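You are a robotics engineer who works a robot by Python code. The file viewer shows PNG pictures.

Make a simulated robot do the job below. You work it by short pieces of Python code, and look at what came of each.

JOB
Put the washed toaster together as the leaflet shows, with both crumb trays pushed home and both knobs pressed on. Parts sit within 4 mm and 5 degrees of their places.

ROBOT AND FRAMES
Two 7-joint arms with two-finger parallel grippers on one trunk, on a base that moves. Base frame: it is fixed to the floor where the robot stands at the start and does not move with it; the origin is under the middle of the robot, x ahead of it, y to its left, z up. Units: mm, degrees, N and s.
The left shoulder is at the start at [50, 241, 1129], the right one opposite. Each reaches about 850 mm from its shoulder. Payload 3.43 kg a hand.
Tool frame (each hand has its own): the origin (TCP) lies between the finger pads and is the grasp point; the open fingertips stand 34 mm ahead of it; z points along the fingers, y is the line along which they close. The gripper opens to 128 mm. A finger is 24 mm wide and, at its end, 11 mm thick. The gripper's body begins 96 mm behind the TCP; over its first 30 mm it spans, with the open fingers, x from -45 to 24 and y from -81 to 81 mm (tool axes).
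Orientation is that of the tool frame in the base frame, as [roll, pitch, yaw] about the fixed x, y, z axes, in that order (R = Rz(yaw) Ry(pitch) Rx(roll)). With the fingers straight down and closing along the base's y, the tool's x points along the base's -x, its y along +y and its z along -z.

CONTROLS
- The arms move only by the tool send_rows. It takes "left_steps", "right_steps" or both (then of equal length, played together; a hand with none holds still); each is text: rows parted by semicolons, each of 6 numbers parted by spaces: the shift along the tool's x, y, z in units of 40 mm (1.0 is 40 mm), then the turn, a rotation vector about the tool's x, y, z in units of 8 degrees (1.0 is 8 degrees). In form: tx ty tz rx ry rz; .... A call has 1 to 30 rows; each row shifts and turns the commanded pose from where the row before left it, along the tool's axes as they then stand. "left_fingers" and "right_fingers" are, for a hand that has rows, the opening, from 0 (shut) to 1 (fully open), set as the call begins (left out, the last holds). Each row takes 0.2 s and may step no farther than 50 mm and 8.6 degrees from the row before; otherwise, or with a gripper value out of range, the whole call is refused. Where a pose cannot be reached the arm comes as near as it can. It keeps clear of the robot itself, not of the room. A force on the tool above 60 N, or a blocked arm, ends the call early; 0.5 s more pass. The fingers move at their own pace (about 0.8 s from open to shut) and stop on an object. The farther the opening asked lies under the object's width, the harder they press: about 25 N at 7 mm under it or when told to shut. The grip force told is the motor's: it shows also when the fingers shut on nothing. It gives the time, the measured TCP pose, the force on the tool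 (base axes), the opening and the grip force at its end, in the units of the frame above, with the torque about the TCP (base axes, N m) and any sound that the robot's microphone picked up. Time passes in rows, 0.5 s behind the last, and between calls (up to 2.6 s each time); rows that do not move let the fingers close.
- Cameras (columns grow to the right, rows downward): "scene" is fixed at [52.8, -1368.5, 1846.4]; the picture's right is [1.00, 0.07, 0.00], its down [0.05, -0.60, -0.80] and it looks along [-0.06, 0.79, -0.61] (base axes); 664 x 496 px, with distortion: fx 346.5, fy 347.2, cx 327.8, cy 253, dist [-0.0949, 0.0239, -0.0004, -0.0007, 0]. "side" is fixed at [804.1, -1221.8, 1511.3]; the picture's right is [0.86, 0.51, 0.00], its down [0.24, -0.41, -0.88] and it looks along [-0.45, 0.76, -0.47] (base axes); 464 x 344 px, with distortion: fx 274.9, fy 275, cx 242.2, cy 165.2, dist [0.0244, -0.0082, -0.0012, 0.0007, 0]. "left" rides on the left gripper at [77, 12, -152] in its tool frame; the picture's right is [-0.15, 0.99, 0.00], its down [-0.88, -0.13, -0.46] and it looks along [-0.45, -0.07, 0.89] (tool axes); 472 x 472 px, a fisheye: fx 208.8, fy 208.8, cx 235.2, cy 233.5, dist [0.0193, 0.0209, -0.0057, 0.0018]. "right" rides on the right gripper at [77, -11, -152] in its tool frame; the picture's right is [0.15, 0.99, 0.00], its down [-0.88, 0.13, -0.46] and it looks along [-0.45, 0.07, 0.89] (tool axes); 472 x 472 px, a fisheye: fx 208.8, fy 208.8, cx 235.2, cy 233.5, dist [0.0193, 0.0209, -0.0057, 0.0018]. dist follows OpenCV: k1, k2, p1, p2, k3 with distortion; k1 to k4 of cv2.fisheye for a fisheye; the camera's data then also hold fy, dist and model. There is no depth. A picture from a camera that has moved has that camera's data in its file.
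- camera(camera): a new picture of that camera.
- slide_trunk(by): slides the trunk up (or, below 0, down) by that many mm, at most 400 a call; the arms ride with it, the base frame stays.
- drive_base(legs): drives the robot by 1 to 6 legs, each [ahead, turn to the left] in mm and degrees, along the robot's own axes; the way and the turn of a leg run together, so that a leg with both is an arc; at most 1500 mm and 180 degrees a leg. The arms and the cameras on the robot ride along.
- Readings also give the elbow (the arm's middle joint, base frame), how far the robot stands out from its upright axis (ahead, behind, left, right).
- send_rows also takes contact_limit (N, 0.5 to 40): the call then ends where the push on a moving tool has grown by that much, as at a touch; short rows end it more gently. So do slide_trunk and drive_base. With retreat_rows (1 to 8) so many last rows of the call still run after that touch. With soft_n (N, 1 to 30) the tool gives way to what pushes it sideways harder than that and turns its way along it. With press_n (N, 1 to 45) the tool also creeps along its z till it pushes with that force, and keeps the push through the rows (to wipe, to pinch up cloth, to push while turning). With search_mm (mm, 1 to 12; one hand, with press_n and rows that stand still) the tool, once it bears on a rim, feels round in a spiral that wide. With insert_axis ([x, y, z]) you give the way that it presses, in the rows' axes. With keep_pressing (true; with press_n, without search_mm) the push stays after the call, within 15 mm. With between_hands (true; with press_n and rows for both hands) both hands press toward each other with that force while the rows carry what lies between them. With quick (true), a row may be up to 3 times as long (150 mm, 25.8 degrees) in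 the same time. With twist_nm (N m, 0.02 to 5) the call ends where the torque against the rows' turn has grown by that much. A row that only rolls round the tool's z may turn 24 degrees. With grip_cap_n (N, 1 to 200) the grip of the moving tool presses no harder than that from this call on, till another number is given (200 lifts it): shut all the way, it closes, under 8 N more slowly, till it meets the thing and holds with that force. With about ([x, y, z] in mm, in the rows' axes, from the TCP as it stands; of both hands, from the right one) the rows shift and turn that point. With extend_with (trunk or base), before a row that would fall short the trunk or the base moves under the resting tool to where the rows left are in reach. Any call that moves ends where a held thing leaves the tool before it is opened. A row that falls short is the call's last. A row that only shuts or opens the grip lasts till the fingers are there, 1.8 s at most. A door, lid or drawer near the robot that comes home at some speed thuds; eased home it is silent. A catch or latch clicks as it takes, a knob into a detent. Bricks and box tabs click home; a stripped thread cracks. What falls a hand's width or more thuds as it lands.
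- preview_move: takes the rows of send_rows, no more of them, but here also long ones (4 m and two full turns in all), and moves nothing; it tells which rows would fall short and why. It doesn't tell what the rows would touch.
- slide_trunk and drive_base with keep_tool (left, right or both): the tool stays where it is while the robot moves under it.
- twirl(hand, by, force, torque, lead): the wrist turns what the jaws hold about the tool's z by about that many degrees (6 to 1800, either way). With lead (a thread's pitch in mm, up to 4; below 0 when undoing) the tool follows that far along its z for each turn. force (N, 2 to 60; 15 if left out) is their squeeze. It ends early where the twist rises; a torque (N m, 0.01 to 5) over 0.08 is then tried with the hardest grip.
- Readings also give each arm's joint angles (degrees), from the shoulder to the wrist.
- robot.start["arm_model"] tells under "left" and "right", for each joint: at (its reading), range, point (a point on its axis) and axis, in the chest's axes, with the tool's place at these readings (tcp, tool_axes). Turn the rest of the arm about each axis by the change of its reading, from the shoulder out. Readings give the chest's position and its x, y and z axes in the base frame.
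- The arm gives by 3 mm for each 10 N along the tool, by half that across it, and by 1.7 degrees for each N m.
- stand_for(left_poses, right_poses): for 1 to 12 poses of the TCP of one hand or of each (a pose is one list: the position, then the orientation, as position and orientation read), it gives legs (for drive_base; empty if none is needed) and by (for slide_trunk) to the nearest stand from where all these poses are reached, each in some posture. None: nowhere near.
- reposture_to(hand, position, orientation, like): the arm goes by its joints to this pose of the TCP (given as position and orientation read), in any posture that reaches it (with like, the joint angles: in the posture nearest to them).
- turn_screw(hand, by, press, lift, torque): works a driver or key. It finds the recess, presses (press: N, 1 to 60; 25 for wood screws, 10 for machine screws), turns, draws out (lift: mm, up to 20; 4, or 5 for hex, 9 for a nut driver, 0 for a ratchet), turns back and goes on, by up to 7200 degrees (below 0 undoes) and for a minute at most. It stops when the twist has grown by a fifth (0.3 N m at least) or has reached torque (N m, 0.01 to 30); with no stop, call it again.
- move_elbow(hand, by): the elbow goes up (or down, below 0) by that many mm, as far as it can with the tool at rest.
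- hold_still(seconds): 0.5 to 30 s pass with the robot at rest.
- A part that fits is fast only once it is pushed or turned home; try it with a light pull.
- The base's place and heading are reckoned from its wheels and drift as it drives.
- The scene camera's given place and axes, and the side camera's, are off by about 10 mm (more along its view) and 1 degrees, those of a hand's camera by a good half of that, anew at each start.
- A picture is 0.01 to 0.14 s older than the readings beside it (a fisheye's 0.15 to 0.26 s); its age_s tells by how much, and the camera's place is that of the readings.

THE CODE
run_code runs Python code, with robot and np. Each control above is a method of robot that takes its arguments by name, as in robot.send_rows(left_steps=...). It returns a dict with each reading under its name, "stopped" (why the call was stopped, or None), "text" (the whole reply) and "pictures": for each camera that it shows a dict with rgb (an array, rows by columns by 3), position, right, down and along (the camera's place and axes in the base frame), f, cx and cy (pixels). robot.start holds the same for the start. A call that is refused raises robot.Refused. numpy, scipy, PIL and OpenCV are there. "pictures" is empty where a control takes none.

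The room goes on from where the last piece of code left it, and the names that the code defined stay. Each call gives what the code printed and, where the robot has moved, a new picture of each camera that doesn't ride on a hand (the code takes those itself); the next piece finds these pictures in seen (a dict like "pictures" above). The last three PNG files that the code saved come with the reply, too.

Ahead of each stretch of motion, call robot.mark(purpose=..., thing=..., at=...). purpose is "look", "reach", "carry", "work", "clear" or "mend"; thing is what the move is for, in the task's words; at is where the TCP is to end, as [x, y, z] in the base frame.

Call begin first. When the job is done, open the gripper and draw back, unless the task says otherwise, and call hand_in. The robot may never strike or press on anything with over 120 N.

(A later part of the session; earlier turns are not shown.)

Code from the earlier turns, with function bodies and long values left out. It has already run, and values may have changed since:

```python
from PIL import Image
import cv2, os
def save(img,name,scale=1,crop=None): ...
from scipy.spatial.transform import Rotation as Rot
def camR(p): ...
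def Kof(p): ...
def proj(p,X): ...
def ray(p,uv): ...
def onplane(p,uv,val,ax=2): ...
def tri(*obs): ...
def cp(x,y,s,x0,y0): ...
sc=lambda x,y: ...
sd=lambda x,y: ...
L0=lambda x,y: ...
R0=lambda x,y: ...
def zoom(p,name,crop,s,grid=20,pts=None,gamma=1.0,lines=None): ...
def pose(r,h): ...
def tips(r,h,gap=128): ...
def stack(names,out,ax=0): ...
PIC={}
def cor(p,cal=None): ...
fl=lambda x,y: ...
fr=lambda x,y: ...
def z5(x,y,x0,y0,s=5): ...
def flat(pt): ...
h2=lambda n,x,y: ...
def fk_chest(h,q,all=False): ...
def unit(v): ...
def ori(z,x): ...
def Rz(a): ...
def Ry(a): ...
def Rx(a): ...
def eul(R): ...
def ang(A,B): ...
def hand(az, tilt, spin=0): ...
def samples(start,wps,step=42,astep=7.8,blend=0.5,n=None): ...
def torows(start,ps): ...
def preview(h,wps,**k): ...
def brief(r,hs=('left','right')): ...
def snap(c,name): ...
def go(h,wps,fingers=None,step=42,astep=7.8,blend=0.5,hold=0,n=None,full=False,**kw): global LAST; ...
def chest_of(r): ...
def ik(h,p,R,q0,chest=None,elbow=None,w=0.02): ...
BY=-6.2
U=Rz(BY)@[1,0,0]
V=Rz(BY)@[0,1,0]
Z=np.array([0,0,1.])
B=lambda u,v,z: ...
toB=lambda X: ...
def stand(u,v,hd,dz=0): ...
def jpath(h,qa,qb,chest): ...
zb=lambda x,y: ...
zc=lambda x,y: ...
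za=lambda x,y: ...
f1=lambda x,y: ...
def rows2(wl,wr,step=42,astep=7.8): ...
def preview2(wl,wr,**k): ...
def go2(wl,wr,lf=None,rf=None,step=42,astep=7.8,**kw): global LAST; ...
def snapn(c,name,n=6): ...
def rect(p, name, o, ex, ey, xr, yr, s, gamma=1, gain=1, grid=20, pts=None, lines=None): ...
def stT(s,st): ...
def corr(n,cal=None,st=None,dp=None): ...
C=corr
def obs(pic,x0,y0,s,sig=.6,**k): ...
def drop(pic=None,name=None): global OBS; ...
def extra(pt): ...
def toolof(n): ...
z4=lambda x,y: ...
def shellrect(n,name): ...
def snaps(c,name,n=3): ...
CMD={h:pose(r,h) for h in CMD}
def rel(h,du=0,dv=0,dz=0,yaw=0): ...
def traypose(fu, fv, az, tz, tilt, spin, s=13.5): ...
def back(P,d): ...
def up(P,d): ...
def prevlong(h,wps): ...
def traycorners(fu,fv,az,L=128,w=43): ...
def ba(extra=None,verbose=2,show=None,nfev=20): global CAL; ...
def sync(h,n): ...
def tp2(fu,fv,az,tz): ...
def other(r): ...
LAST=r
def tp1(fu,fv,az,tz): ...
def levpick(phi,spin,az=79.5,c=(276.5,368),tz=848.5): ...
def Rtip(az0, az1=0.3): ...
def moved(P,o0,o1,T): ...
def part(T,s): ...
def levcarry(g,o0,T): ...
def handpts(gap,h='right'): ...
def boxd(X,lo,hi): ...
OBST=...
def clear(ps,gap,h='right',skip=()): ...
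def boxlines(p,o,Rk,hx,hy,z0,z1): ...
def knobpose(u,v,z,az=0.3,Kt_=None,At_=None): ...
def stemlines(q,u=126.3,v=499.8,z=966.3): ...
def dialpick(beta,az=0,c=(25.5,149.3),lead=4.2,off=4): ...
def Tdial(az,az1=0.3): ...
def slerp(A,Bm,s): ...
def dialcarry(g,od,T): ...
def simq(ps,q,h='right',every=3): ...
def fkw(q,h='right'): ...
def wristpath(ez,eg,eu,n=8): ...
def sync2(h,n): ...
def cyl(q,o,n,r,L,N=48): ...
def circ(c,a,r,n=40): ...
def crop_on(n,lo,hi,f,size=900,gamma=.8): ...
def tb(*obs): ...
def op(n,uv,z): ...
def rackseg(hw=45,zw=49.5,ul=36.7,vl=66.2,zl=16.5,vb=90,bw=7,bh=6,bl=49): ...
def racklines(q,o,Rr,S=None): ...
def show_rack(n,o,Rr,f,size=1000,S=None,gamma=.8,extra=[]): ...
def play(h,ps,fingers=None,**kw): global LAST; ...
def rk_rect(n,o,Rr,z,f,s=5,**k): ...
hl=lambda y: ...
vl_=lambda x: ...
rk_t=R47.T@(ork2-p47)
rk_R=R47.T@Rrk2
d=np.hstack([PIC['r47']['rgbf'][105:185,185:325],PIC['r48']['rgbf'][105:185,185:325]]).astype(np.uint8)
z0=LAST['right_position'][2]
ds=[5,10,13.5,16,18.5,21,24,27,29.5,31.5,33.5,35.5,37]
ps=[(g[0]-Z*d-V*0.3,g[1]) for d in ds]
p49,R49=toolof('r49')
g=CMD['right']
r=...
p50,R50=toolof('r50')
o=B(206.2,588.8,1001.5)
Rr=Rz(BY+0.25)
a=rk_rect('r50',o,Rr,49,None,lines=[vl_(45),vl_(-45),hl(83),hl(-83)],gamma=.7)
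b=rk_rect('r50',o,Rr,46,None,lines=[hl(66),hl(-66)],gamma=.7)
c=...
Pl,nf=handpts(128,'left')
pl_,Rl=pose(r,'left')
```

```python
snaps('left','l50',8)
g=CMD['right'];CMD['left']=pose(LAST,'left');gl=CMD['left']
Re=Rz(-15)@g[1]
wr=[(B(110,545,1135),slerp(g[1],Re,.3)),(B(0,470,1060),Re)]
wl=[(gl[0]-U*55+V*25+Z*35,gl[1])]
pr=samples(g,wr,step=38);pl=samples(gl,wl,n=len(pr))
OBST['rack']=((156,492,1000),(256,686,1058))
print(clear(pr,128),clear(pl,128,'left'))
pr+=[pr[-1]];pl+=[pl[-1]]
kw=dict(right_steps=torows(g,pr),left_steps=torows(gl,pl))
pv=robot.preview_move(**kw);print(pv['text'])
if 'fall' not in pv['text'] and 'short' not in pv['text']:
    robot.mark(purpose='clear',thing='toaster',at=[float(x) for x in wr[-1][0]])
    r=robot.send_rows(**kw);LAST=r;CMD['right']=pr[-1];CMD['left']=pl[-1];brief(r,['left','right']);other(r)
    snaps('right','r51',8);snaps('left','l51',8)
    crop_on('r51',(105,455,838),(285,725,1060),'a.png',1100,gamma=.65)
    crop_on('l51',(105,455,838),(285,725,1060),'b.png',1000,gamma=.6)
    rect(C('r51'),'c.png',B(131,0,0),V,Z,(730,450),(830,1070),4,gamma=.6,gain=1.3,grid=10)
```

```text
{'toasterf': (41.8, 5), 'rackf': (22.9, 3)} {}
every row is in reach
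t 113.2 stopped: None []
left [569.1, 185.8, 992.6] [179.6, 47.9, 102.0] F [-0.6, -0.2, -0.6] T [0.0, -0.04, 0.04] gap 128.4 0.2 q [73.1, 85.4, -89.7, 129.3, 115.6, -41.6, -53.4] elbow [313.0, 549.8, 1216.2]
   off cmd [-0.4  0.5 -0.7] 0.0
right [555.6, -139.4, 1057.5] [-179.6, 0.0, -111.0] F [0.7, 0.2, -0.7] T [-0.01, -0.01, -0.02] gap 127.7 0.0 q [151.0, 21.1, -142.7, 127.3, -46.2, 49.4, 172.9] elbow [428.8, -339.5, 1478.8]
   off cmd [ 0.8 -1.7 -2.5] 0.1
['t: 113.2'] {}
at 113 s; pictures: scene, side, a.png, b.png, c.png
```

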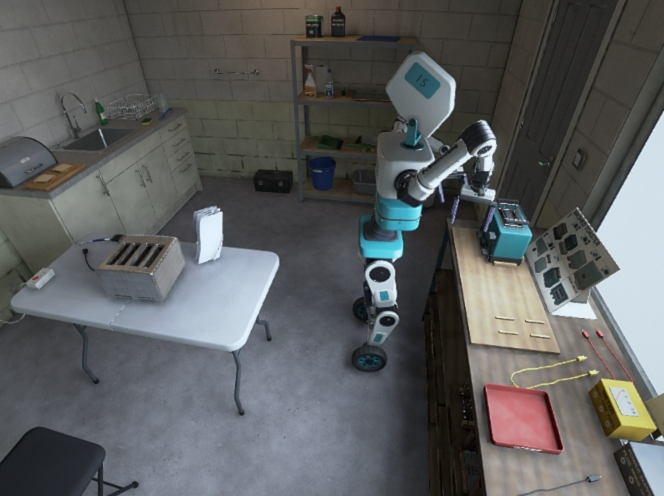

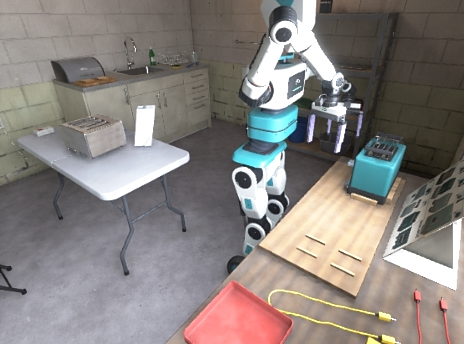

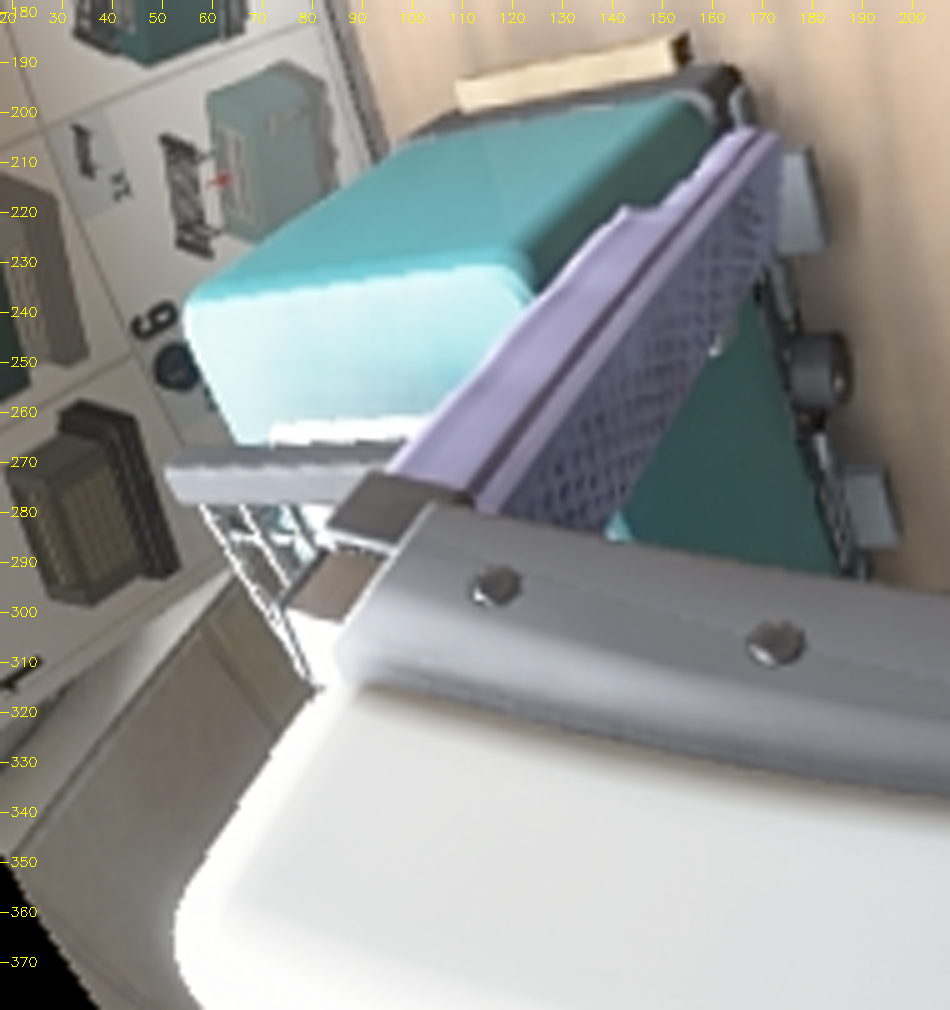

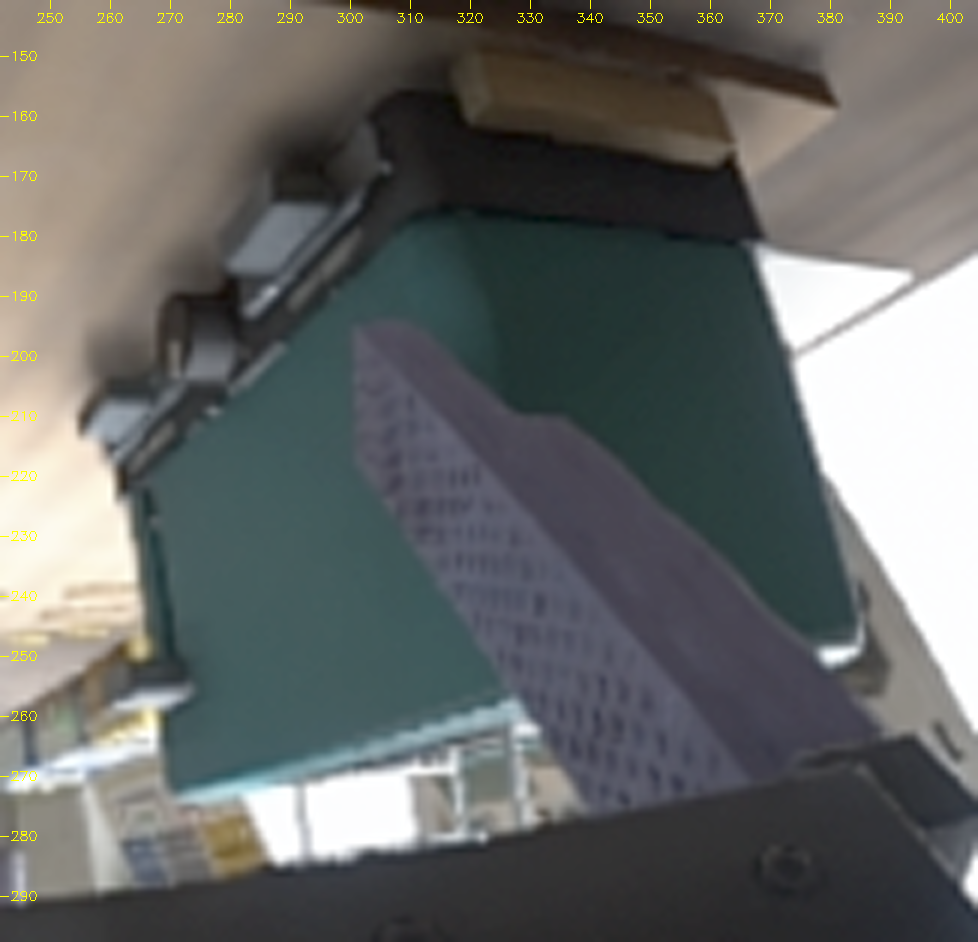

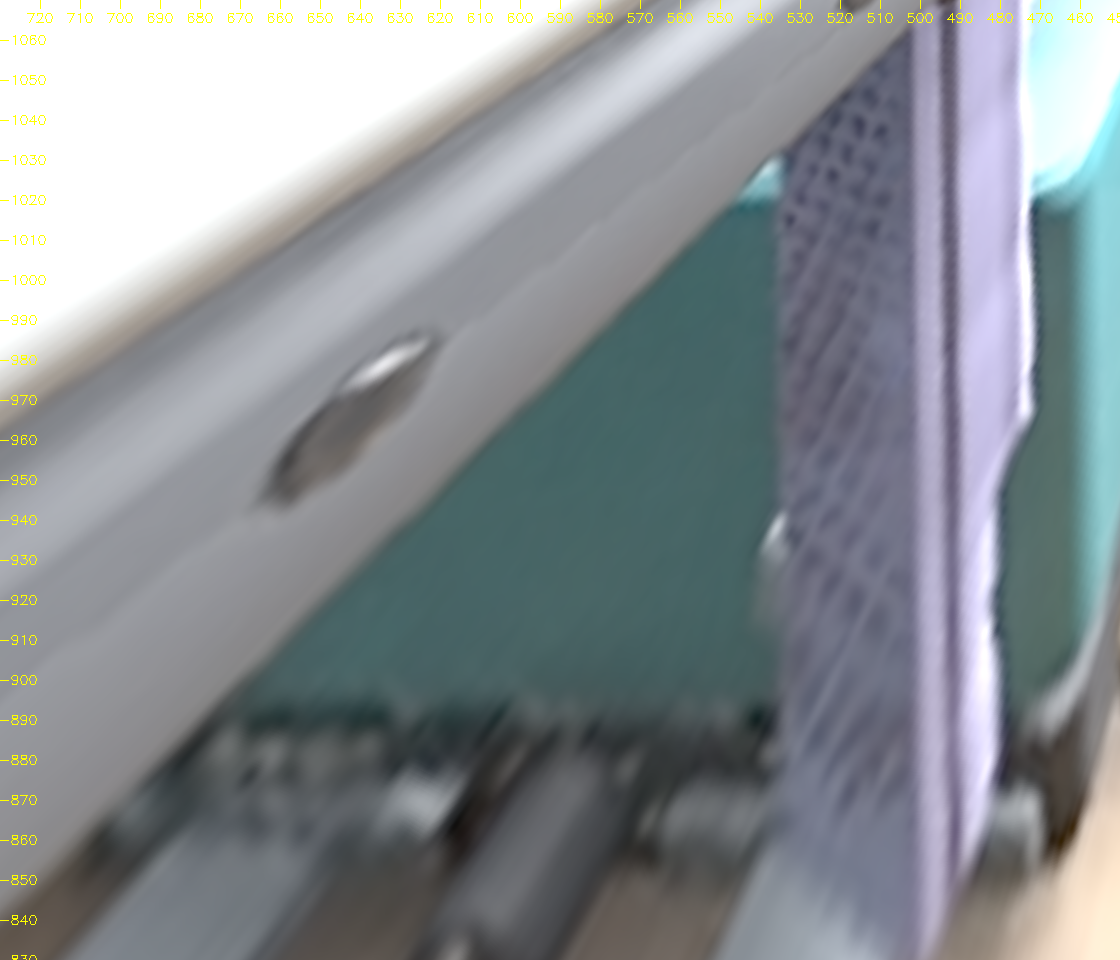

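```python
o=B(206.2,589.3,1001.5);Rr=Rz(BY+0.25)
show_rack('r51',o,Rr,'a.png',size=800)
# trays: same left-camera pose before the dial went on and after the rack was set
def enh(n): 
    im=PIC[n]['rgbf']; return (255*np.clip((im-3)/130.,0,1)**.7).astype(np.uint8)[160:290,225:305]
zoom(np.hstack([enh('l40'),enh('l46'),enh('l50')]),'b.png',(0,0,240,130),6,0)
snapn('side','side9z',6);snapn('scene','scene9z',6)
s1=cv2.resize(PIC['side9z']['rgbf'][115:305,240:430].astype(np.uint8),None,fx=4,fy=4,interpolation=cv2.INTER_CUBIC)
s2=cv2.resize(PIC['scene9z']['rgbf'][175:365,430:620].astype(np.uint8),None,fx=4,fy=4,interpolation=cv2.INTER_CUBIC)
Image.fromarray(np.hstack([s1,s2])).save('c.png')
```

```text
at 113 s; pictures: a.png, b.png, c.png
```

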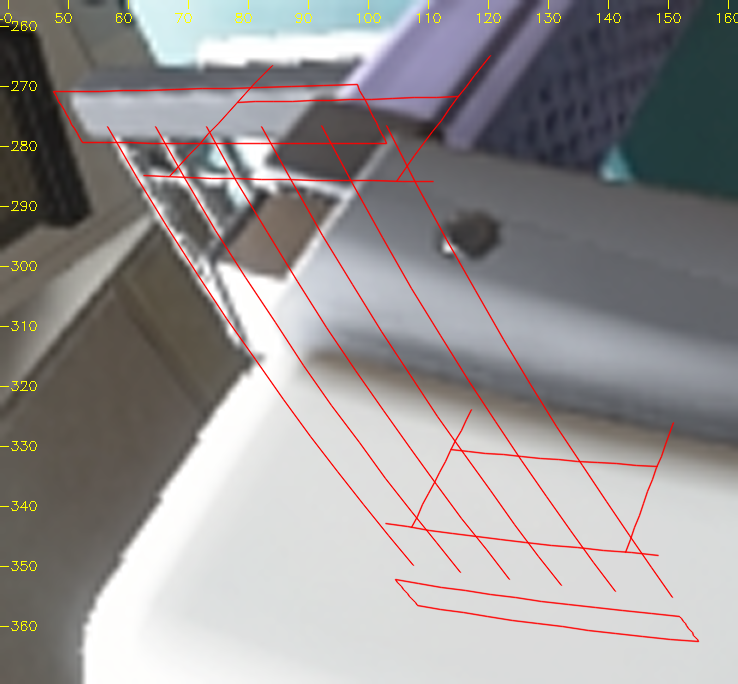

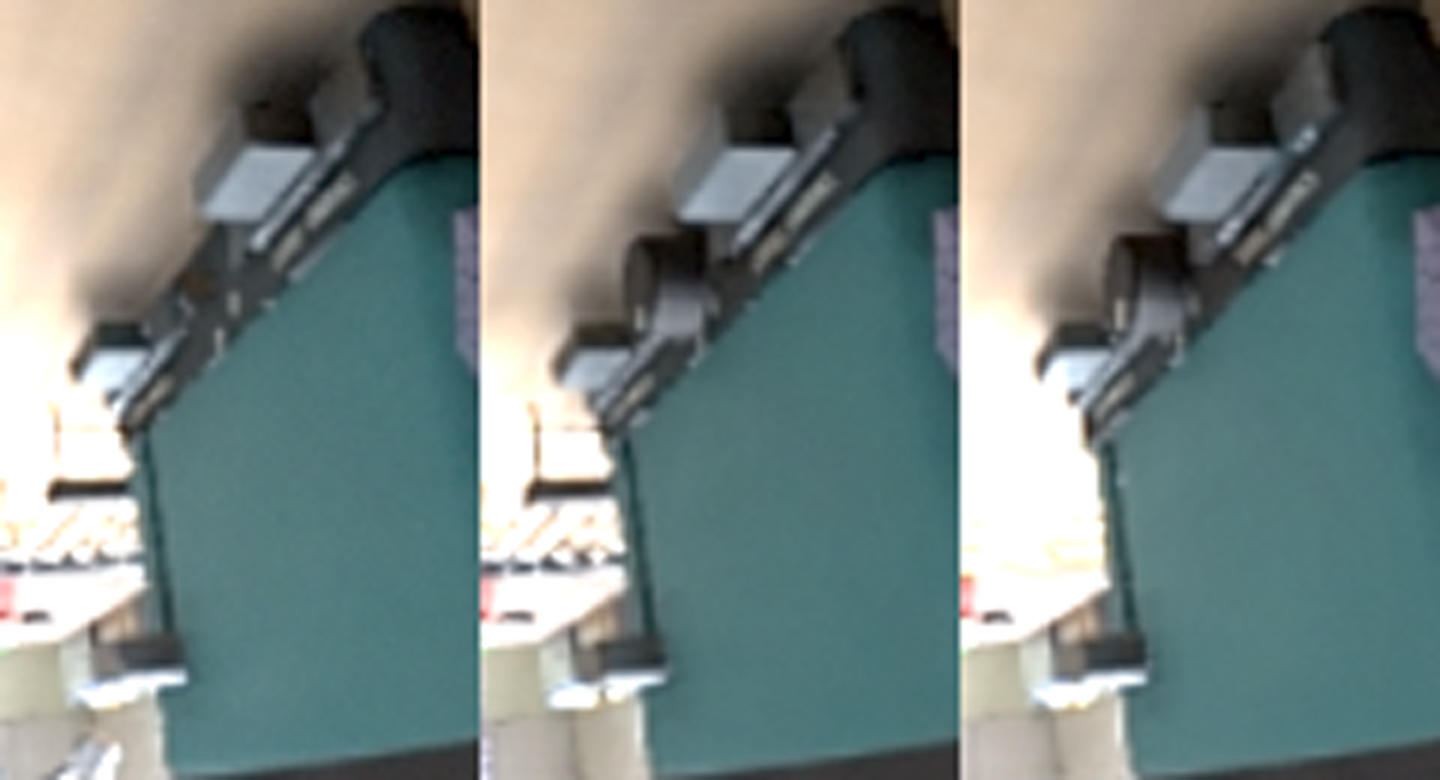

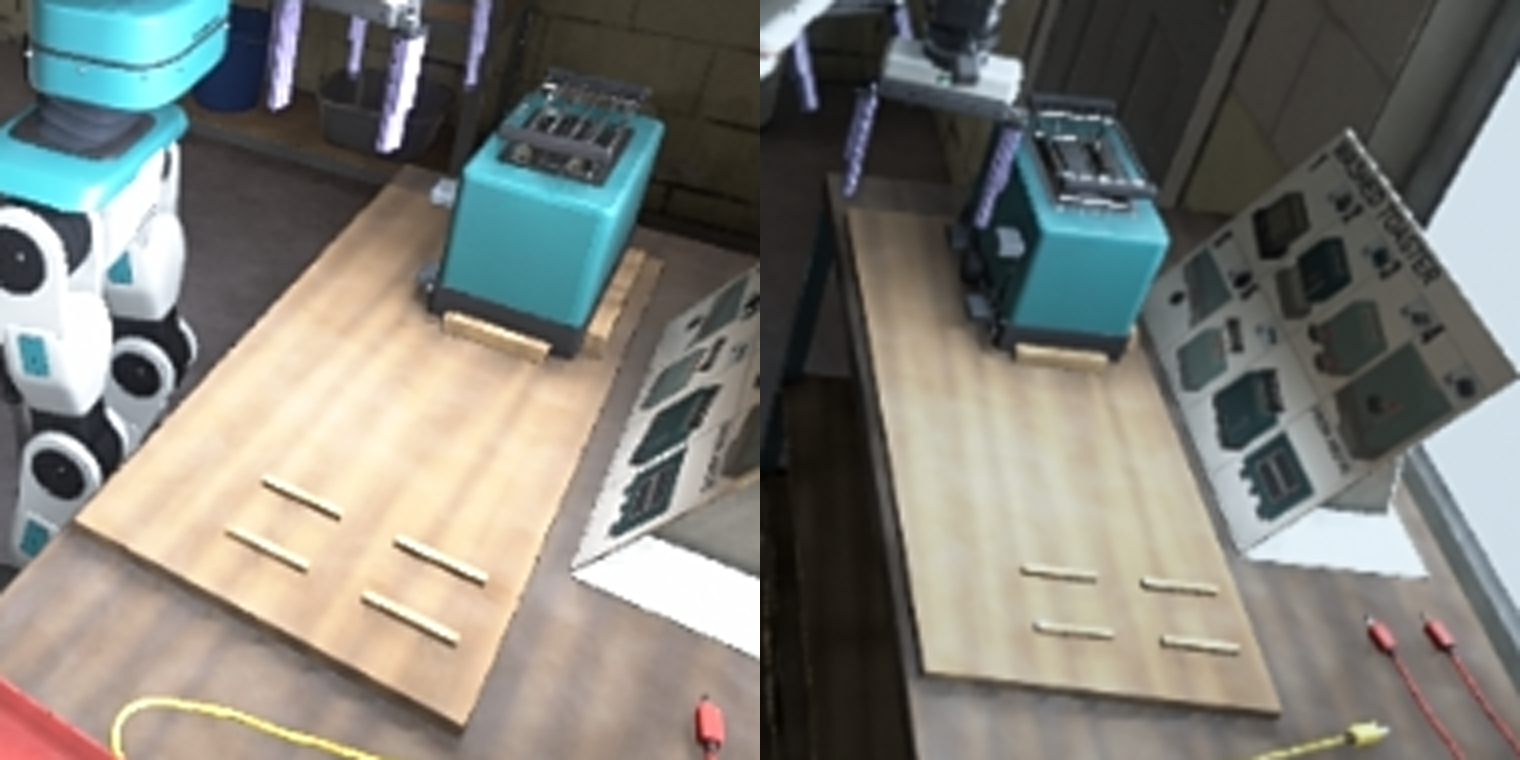

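Request:
hand_in()

```text
Handed in.
```

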